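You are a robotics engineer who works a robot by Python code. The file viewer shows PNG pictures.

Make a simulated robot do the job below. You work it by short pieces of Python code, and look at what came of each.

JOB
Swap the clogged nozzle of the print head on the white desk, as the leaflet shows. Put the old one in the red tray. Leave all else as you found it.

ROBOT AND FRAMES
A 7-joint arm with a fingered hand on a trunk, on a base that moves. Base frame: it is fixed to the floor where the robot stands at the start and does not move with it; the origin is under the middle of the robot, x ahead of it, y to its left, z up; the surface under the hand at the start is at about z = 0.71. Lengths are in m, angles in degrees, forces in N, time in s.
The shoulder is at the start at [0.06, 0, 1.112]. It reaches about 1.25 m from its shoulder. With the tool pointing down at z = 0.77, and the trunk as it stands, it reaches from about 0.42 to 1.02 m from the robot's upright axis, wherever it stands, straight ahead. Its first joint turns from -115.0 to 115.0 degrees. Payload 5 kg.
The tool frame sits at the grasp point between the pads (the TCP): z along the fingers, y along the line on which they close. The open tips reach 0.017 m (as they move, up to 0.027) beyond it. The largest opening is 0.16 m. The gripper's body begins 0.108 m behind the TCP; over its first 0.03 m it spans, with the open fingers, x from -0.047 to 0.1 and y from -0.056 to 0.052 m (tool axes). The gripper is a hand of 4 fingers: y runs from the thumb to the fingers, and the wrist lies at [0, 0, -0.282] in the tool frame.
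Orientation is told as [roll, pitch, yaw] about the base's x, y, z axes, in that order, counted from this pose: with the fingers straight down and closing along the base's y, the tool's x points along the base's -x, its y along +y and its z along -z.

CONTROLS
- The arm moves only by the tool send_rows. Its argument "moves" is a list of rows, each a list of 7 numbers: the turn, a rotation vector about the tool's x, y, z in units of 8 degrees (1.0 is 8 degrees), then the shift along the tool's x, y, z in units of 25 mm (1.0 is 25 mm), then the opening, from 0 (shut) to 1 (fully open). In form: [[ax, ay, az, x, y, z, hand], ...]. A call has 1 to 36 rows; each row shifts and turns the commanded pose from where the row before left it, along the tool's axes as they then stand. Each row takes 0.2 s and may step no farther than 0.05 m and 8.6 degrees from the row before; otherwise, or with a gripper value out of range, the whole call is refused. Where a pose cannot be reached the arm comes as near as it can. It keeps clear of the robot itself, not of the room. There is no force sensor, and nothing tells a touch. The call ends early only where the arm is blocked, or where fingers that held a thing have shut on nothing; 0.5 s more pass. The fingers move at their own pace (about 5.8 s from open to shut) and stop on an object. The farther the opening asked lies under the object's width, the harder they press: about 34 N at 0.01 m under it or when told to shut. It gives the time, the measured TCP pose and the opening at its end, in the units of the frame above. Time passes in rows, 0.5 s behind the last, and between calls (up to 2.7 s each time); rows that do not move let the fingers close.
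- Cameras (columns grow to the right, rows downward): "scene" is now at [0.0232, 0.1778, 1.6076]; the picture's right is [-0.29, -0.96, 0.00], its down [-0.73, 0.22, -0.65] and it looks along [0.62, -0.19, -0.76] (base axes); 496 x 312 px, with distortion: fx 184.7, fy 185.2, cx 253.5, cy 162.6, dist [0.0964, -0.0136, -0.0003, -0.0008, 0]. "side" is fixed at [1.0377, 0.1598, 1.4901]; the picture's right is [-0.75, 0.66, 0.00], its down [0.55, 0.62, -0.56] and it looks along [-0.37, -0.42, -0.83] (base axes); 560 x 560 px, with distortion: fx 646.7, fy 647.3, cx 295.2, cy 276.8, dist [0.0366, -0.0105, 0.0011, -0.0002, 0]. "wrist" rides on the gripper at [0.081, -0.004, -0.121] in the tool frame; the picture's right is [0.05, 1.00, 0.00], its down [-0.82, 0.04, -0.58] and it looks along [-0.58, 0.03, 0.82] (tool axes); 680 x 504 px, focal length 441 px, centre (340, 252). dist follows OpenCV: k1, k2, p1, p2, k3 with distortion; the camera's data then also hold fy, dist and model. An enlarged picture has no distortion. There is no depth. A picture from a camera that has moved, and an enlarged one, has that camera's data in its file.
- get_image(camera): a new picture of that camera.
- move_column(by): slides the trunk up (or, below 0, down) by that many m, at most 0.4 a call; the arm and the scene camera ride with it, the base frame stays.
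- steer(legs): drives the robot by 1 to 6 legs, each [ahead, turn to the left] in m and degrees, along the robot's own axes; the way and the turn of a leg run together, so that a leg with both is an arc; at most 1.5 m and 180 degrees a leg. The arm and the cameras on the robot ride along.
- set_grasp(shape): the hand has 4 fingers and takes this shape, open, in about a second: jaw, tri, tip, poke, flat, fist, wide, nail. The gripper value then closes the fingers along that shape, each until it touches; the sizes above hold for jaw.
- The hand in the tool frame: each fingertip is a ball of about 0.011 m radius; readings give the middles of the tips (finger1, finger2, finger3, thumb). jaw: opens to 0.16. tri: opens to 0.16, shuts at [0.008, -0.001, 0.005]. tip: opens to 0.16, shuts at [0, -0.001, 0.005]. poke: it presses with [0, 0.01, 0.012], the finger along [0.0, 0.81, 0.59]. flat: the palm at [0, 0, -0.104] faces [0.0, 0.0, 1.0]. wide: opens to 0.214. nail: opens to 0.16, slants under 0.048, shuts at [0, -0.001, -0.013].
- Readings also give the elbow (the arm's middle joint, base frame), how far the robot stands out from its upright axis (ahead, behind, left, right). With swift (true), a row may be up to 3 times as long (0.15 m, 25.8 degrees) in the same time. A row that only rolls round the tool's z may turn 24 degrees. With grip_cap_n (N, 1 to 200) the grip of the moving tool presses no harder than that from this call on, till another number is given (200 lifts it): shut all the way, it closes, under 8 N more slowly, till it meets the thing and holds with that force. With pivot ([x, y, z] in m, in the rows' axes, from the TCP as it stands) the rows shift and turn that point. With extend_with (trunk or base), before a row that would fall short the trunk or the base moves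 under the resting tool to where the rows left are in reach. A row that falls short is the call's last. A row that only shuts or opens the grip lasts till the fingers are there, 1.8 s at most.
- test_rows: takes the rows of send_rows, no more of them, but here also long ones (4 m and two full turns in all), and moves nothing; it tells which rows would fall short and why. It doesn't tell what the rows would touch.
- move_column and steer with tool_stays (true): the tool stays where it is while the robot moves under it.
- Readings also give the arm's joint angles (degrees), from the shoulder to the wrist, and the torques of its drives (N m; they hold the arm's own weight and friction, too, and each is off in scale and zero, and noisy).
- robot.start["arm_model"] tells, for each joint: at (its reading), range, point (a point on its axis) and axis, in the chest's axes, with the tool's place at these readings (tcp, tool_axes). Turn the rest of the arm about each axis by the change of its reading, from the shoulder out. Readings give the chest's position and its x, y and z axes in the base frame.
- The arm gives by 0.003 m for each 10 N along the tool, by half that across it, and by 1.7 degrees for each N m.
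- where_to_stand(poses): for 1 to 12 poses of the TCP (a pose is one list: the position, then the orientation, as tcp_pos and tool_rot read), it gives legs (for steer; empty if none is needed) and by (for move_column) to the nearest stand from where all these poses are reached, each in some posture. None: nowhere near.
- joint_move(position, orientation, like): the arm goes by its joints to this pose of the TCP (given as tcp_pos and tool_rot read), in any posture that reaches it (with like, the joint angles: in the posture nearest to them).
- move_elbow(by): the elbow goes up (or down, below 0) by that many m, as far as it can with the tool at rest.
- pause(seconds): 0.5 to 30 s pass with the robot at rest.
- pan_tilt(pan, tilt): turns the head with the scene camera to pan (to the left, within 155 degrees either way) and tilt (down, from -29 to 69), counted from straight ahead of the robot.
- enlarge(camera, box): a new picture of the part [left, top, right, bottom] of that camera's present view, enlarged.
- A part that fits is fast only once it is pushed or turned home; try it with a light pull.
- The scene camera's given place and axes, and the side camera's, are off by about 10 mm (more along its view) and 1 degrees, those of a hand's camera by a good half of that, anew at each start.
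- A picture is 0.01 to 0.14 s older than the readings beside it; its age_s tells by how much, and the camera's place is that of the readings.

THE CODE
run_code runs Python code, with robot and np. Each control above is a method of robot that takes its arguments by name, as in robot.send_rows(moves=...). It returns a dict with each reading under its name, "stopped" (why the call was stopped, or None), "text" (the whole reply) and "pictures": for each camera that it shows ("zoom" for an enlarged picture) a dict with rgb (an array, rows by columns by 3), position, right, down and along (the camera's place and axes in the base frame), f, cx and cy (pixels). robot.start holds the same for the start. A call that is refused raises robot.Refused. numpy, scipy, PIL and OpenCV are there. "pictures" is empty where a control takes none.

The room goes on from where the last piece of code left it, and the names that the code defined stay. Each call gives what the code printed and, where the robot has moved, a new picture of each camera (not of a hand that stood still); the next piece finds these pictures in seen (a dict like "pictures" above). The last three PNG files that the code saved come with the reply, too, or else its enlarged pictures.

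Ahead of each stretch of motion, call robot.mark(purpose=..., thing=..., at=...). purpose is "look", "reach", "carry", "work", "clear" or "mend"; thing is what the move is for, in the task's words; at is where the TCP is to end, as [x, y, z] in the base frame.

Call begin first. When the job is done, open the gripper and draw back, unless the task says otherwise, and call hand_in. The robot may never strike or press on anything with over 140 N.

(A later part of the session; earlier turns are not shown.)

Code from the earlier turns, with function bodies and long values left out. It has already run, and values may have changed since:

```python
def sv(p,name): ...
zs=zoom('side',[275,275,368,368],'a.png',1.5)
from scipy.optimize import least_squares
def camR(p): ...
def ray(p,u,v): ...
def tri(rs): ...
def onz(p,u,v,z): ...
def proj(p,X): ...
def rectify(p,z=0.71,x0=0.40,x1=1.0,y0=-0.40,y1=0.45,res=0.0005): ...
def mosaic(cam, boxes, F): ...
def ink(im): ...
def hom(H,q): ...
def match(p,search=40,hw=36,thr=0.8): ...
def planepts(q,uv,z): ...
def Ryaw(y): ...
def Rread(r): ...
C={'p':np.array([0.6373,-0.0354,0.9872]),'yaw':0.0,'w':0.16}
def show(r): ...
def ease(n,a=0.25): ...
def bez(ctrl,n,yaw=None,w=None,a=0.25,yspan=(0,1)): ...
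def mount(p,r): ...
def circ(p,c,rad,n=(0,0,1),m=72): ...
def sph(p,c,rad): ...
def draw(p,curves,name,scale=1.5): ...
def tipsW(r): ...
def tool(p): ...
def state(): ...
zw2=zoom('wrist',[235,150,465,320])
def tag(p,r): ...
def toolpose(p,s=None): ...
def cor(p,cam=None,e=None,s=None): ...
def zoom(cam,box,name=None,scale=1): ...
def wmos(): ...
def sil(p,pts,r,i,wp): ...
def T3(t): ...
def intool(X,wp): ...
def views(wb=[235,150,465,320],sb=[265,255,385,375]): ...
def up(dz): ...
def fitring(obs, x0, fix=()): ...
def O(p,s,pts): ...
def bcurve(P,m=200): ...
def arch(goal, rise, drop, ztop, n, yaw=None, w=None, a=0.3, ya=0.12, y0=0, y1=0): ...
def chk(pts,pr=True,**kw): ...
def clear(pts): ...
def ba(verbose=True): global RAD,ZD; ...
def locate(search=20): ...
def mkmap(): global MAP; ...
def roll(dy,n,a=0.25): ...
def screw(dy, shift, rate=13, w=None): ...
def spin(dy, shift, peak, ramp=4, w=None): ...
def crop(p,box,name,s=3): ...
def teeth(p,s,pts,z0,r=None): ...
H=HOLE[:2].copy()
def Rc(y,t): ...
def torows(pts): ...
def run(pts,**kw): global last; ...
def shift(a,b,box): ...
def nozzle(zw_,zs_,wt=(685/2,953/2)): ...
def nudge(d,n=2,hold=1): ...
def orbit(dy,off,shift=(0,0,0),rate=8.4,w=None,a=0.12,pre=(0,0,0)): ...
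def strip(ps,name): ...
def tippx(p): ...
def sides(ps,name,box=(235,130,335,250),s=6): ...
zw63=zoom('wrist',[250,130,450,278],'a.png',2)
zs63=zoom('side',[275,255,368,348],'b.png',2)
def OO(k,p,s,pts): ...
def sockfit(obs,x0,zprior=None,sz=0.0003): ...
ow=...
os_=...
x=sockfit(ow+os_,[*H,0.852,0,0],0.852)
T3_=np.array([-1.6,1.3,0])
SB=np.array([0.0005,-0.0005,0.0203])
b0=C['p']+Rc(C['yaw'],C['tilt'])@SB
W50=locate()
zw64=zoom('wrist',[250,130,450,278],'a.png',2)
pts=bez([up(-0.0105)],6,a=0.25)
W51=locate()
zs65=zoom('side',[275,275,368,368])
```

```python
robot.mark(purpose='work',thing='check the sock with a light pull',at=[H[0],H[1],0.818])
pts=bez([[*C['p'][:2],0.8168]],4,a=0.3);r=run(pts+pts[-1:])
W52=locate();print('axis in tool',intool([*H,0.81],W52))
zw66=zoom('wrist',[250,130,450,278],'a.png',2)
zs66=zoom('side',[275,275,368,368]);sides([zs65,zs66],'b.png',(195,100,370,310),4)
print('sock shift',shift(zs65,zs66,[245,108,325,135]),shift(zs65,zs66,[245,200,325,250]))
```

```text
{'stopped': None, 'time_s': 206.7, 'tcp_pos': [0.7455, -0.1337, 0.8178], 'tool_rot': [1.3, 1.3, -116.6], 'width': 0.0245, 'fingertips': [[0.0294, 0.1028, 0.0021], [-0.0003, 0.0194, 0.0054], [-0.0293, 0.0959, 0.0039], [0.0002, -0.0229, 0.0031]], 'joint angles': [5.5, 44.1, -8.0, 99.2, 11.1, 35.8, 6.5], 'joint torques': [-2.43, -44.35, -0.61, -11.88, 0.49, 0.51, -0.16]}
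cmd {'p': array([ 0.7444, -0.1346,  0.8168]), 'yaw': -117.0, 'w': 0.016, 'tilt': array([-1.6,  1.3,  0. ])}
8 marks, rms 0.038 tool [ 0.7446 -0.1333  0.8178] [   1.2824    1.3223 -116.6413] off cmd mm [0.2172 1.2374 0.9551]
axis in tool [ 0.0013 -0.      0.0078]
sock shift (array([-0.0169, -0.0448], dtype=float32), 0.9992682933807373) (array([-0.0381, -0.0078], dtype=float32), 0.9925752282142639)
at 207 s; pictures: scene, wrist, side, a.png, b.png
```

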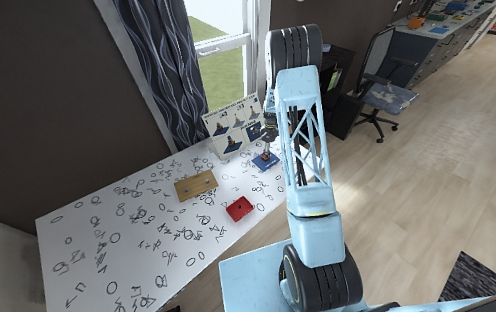

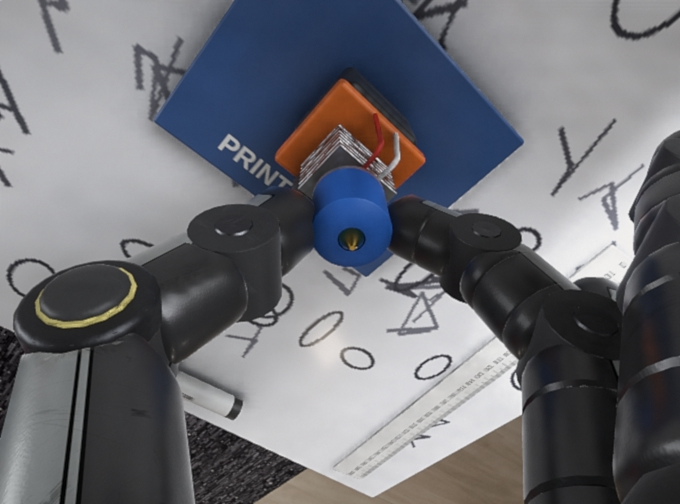

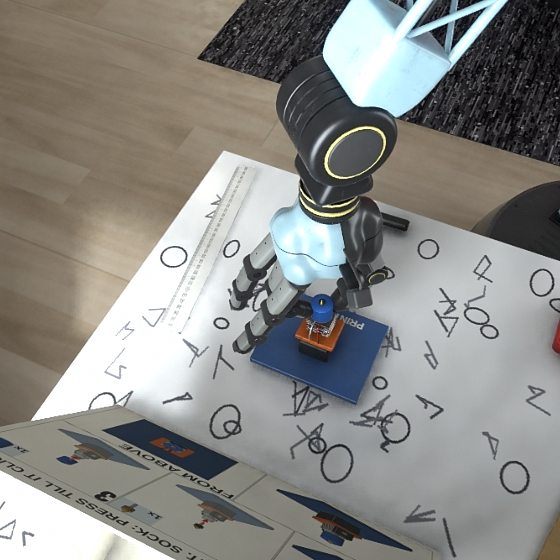

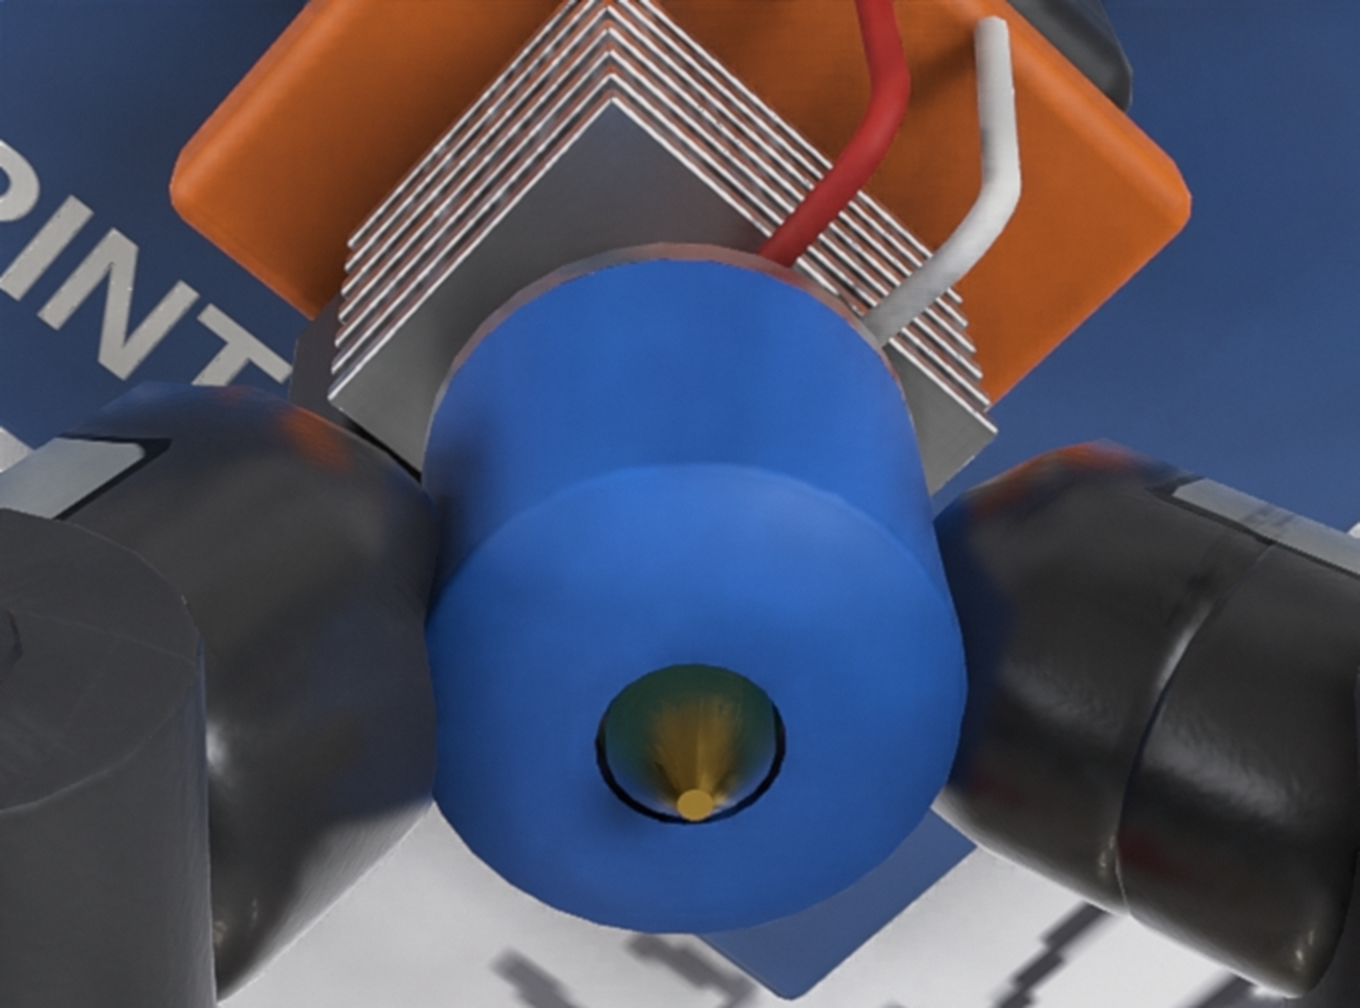

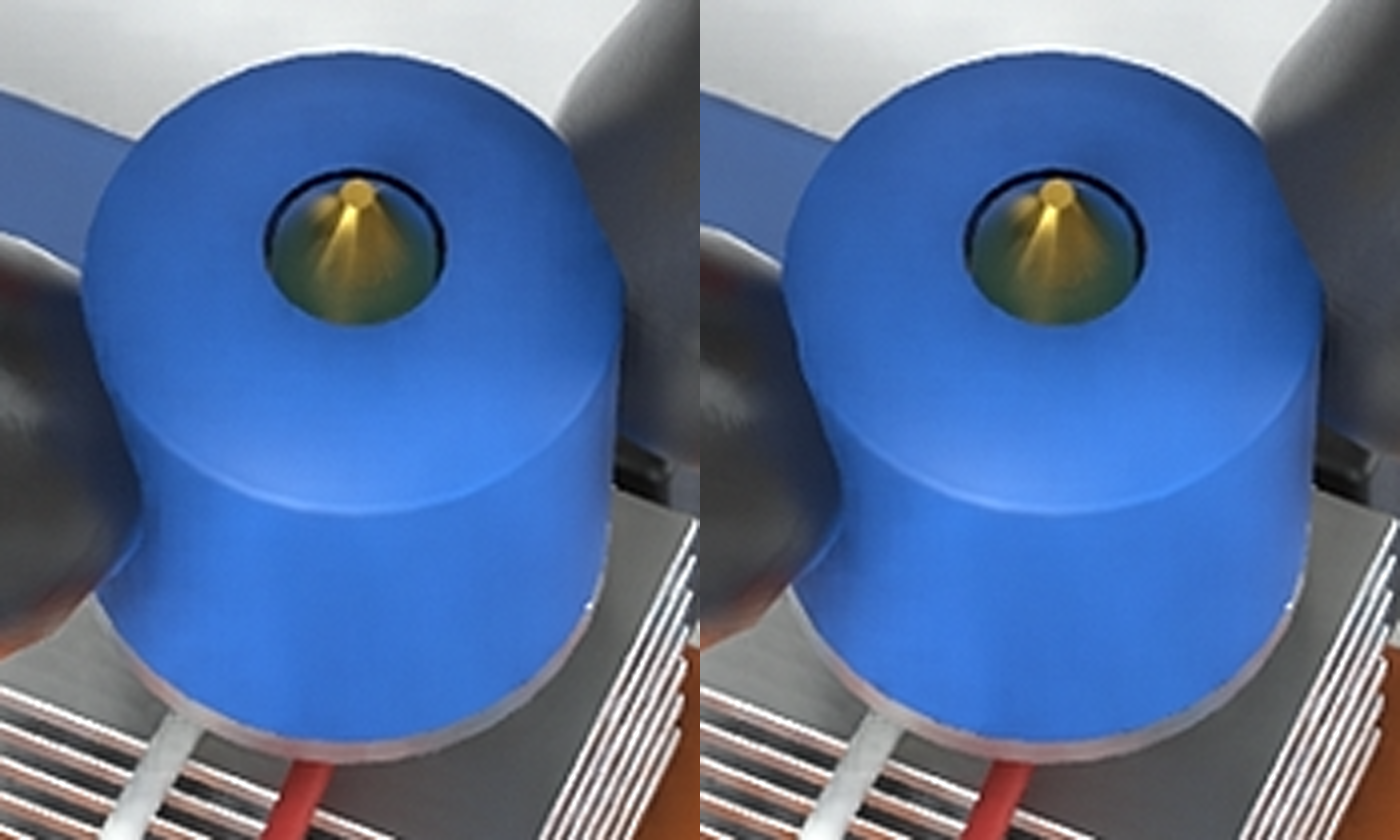

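```python
r=run([(up(0.0008),C['yaw'],C['w'])]*2)
W53=locate()
zs67=zoom('side',[275,275,368,368]);sides([zs65,zs67],'b.png',(195,100,370,310),4)
print('sock shift',shift(zs65,zs67,[245,108,325,135]),shift(zs65,zs67,[245,200,325,250]))
print('vs start: sock',shift(zs,zs67,[245,108,325,135]),'head',shift(zs,zs67,[120,340,300,520]))
```

```text
{'stopped': None, 'time_s': 207.2, 'tcp_pos': [0.7457, -0.1338, 0.8179], 'tool_rot': [1.3, 1.3, -116.6], 'width': 0.0241, 'fingertips': [[0.0312, 0.1066, -0.001], [-0.0003, 0.0194, 0.0054], [-0.03, 0.0953, 0.0037], [0.0004, -0.0238, 0.0037]], 'joint angles': [5.5, 44.2, -8.0, 99.1, 11.1, 35.9, 6.5], 'joint torques': [-1.82, -45.67, -1.17, -12.84, 0.45, 0.25, -0.15]}
cmd {'p': array([ 0.7444, -0.1346,  0.8176]), 'yaw': -117.0, 'w': 0.016, 'tilt': array([-1.6,  1.3,  0. ])}
8 marks, rms 0.05 tool [ 0.7447 -0.1334  0.8178] [   1.2551    1.3199 -116.6035] off cmd mm [0.3077 1.1475 0.1791]
sock shift (array([-0.016 , -0.0279], dtype=float32), 0.999561071395874) (array([-0.2834, -0.0176], dtype=float32), 0.9900342226028442)
vs start: sock (array([0.904 , 1.0386], dtype=float32), 0.9947639107704163) head (array([0.7768, 1.1198], dtype=float32), 0.9832220077514648)
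at 207 s; pictures: scene, wrist, side, b.png
```

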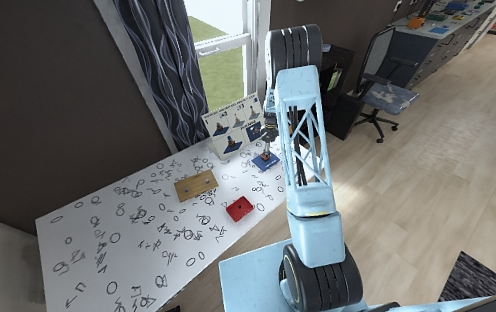

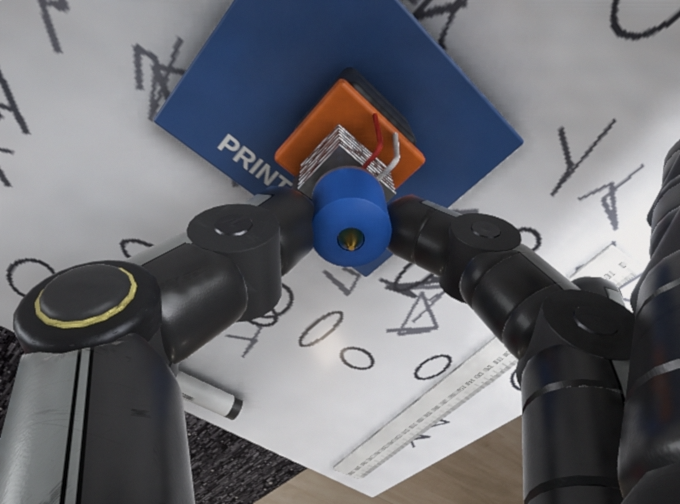

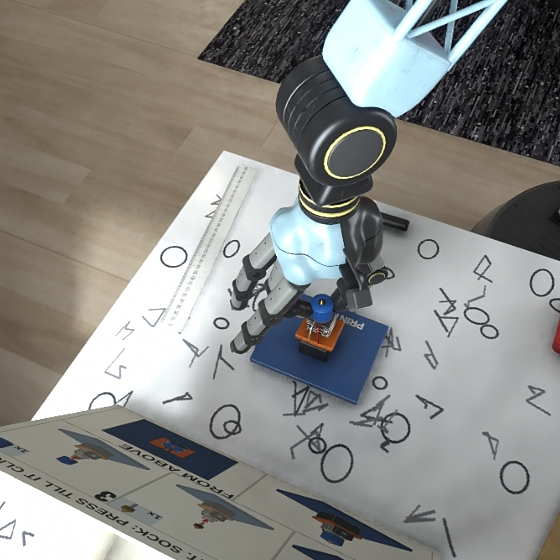

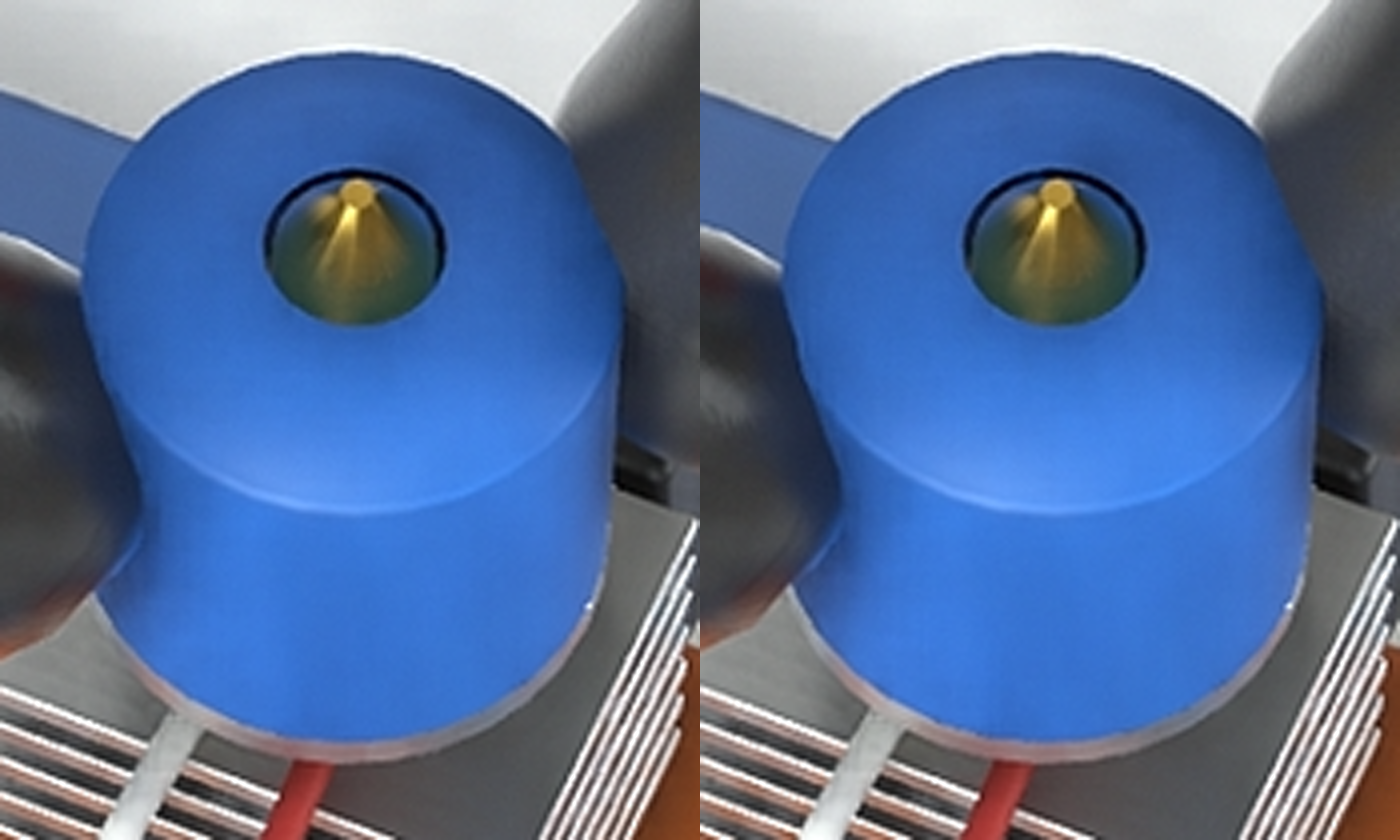

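```python
END=[0.66,-0.09,0.97]
robot.mark(purpose='clear',thing='sock on the print head',at=END)
r=run([(C['p'].copy(),C['yaw'],0.046)])
pts=bez([up(0.06),up(0.13),END],14,w=0.11,a=0.35)
pts=[(q,y,w,T3_*max(0,1-(i+1)/10)) for i,(q,y,w) in enumerate(pts)];chk(pts,False)
r=run(pts)
zf=zoom('side',[275,275,368,368],'a.png',1.5)
print('vs start: sock',shift(zs,zf,[245,108,325,135]),'head',shift(zs,zf,[120,340,300,520]))
zoom('scene',[215,190,265,226],'b.png',2);zoom('scene',[160,95,320,230],'c.png',2);
```

```text
{'stopped': None, 'time_s': 208.9, 'tcp_pos': [0.7444, -0.1338, 0.8201], 'tool_rot': [1.3, 1.3, -116.6], 'width': 0.0451, 'fingertips': [[0.0296, 0.1239, -0.0145], [0.0008, 0.0331, 0.0069], [-0.0296, 0.1227, -0.0138], [0.0001, -0.0368, 0.0039]], 'joint angles': [5.5, 44.1, -8.1, 99.0, 11.1, 36.1, 6.5], 'joint torques': [-0.94, -42.68, -0.64, -12.1, 0.44, -0.25, -0.12]}
cmd {'p': array([ 0.7444, -0.1346,  0.8176]), 'yaw': -117.0, 'w': 0.046, 'tilt': array([-1.6,  1.3,  0. ])}
max turn 0.0 max step 0.021958610444164
every row is in reach
fingertips at the last pose, as now bent (base frame): [[0.784, -0.117, 0.986], [0.689, -0.104, 0.965], [0.757, -0.171, 0.986], [0.628, -0.073, 0.969]]
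{'stopped': None, 'time_s': 212.1, 'tcp_pos': [0.6601, -0.0877, 0.9725], 'tool_rot': [-0.1, 0.0, -116.7], 'width': 0.1086, 'fingertips': [[0.03, 0.1236, -0.013], [0.0008, 0.0652, 0.0072], [-0.0301, 0.1251, -0.0152], [0.0, -0.0662, 0.0033]], 'joint angles': [-0.7, 25.2, -11.3, 109.8, 6.7, 45.7, 12.5], 'joint torques': [-0.83, -33.76, -0.64, -14.18, 0.42, -0.07, -0.21]}
cmd {'p': array([ 0.66, -0.09,  0.97]), 'yaw': -117.0, 'w': 0.11, 'tilt': array([-0.,  0.,  0.])}
vs start: sock (array([0.8443, 0.9894], dtype=float32), 0.9961195588111877) head (array([0.7856, 1.0899], dtype=float32), 0.9910253286361694)
at 212 s; pictures: scene, wrist, side, a.png, b.png, c.png
```

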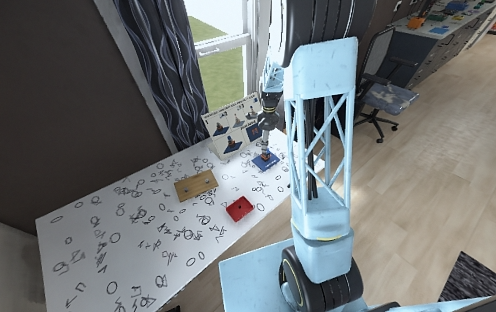

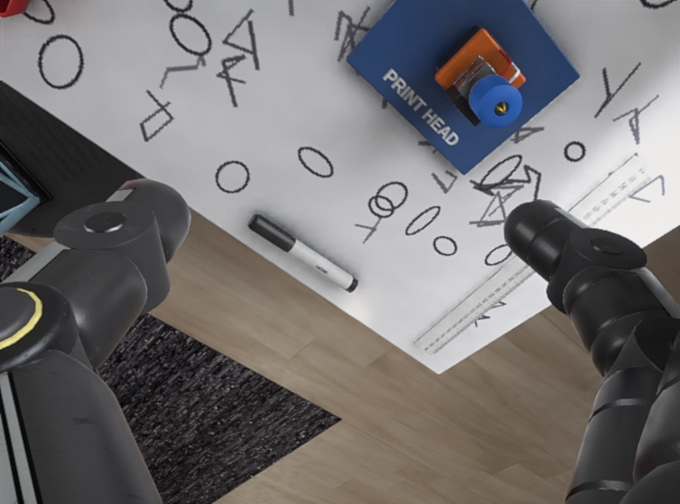

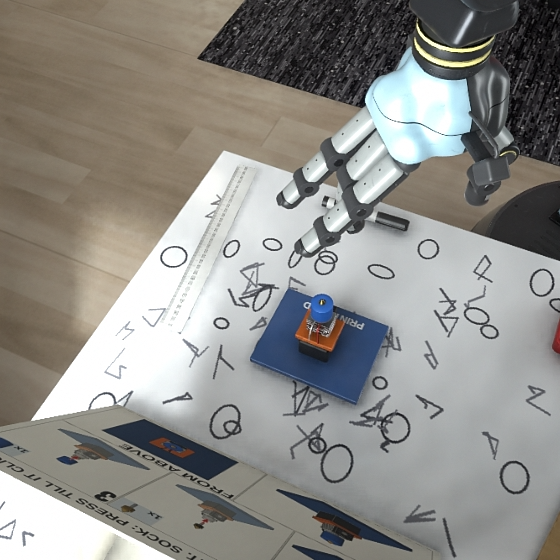

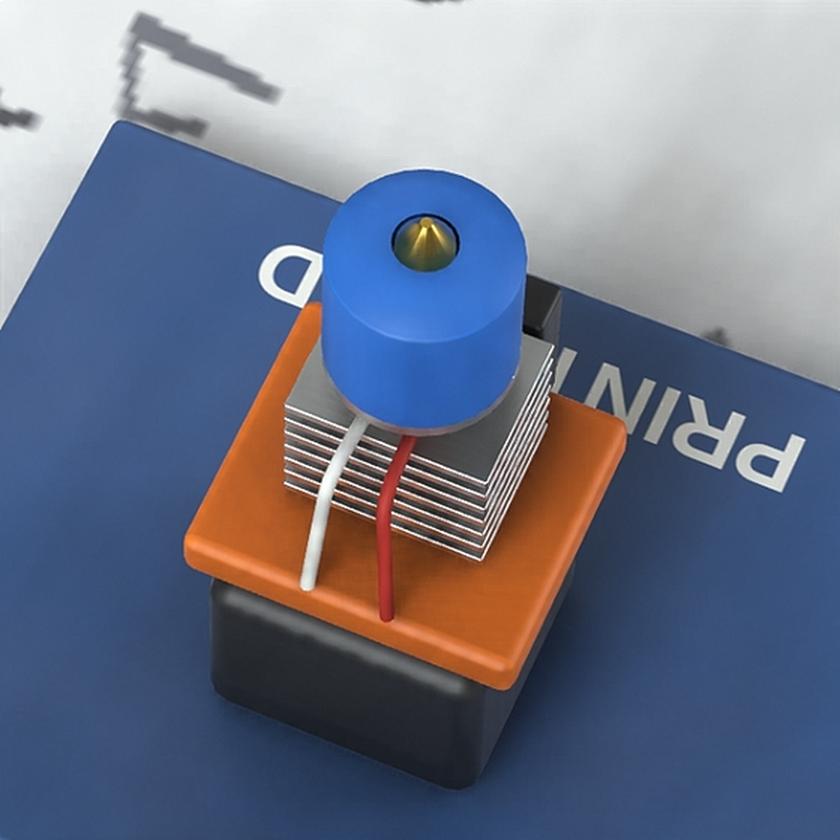

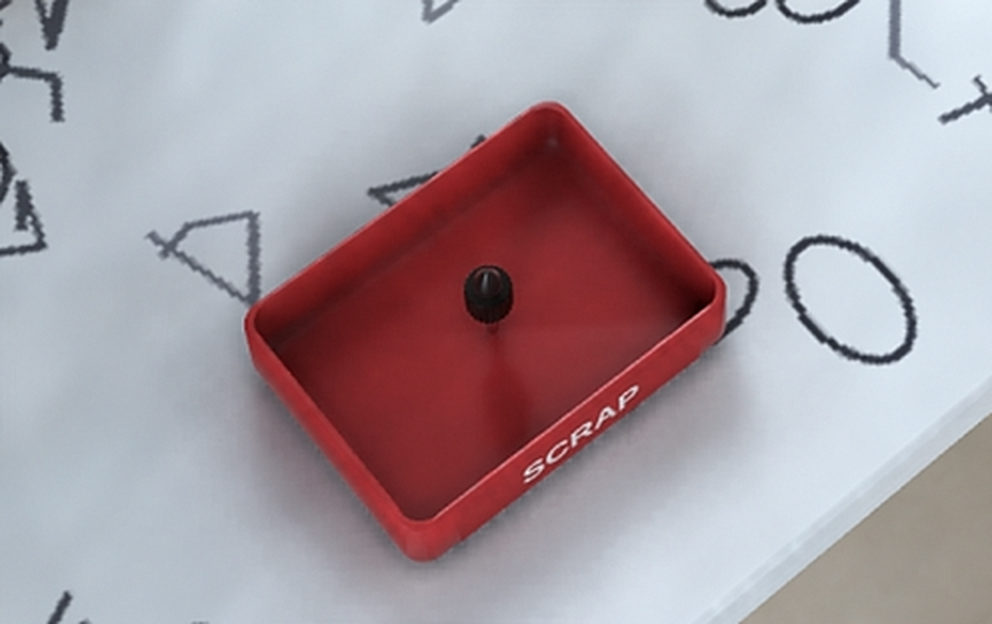

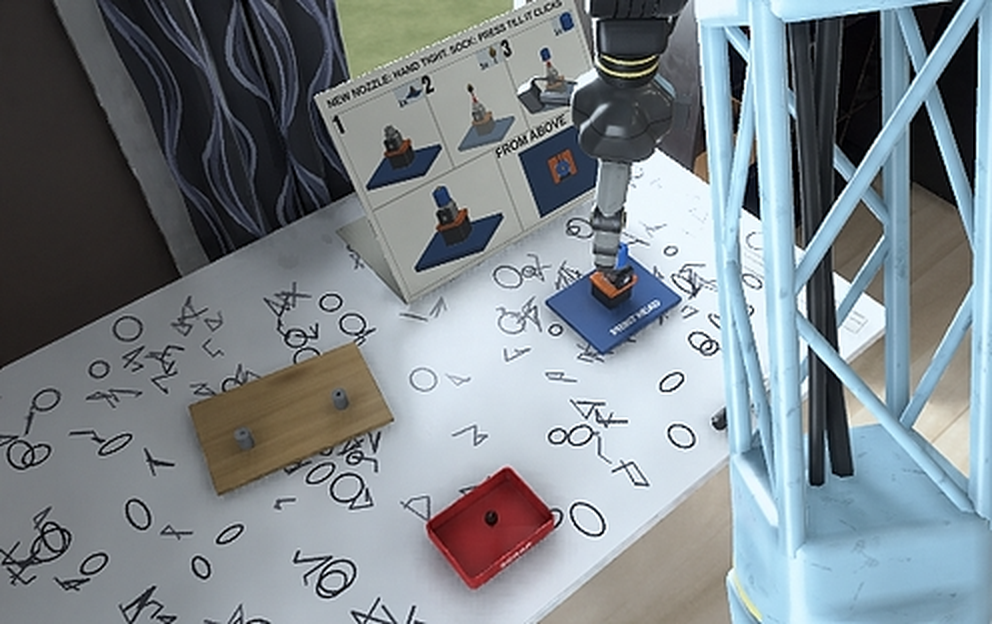

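Request:
hand_in()

```text
Handed in.
```

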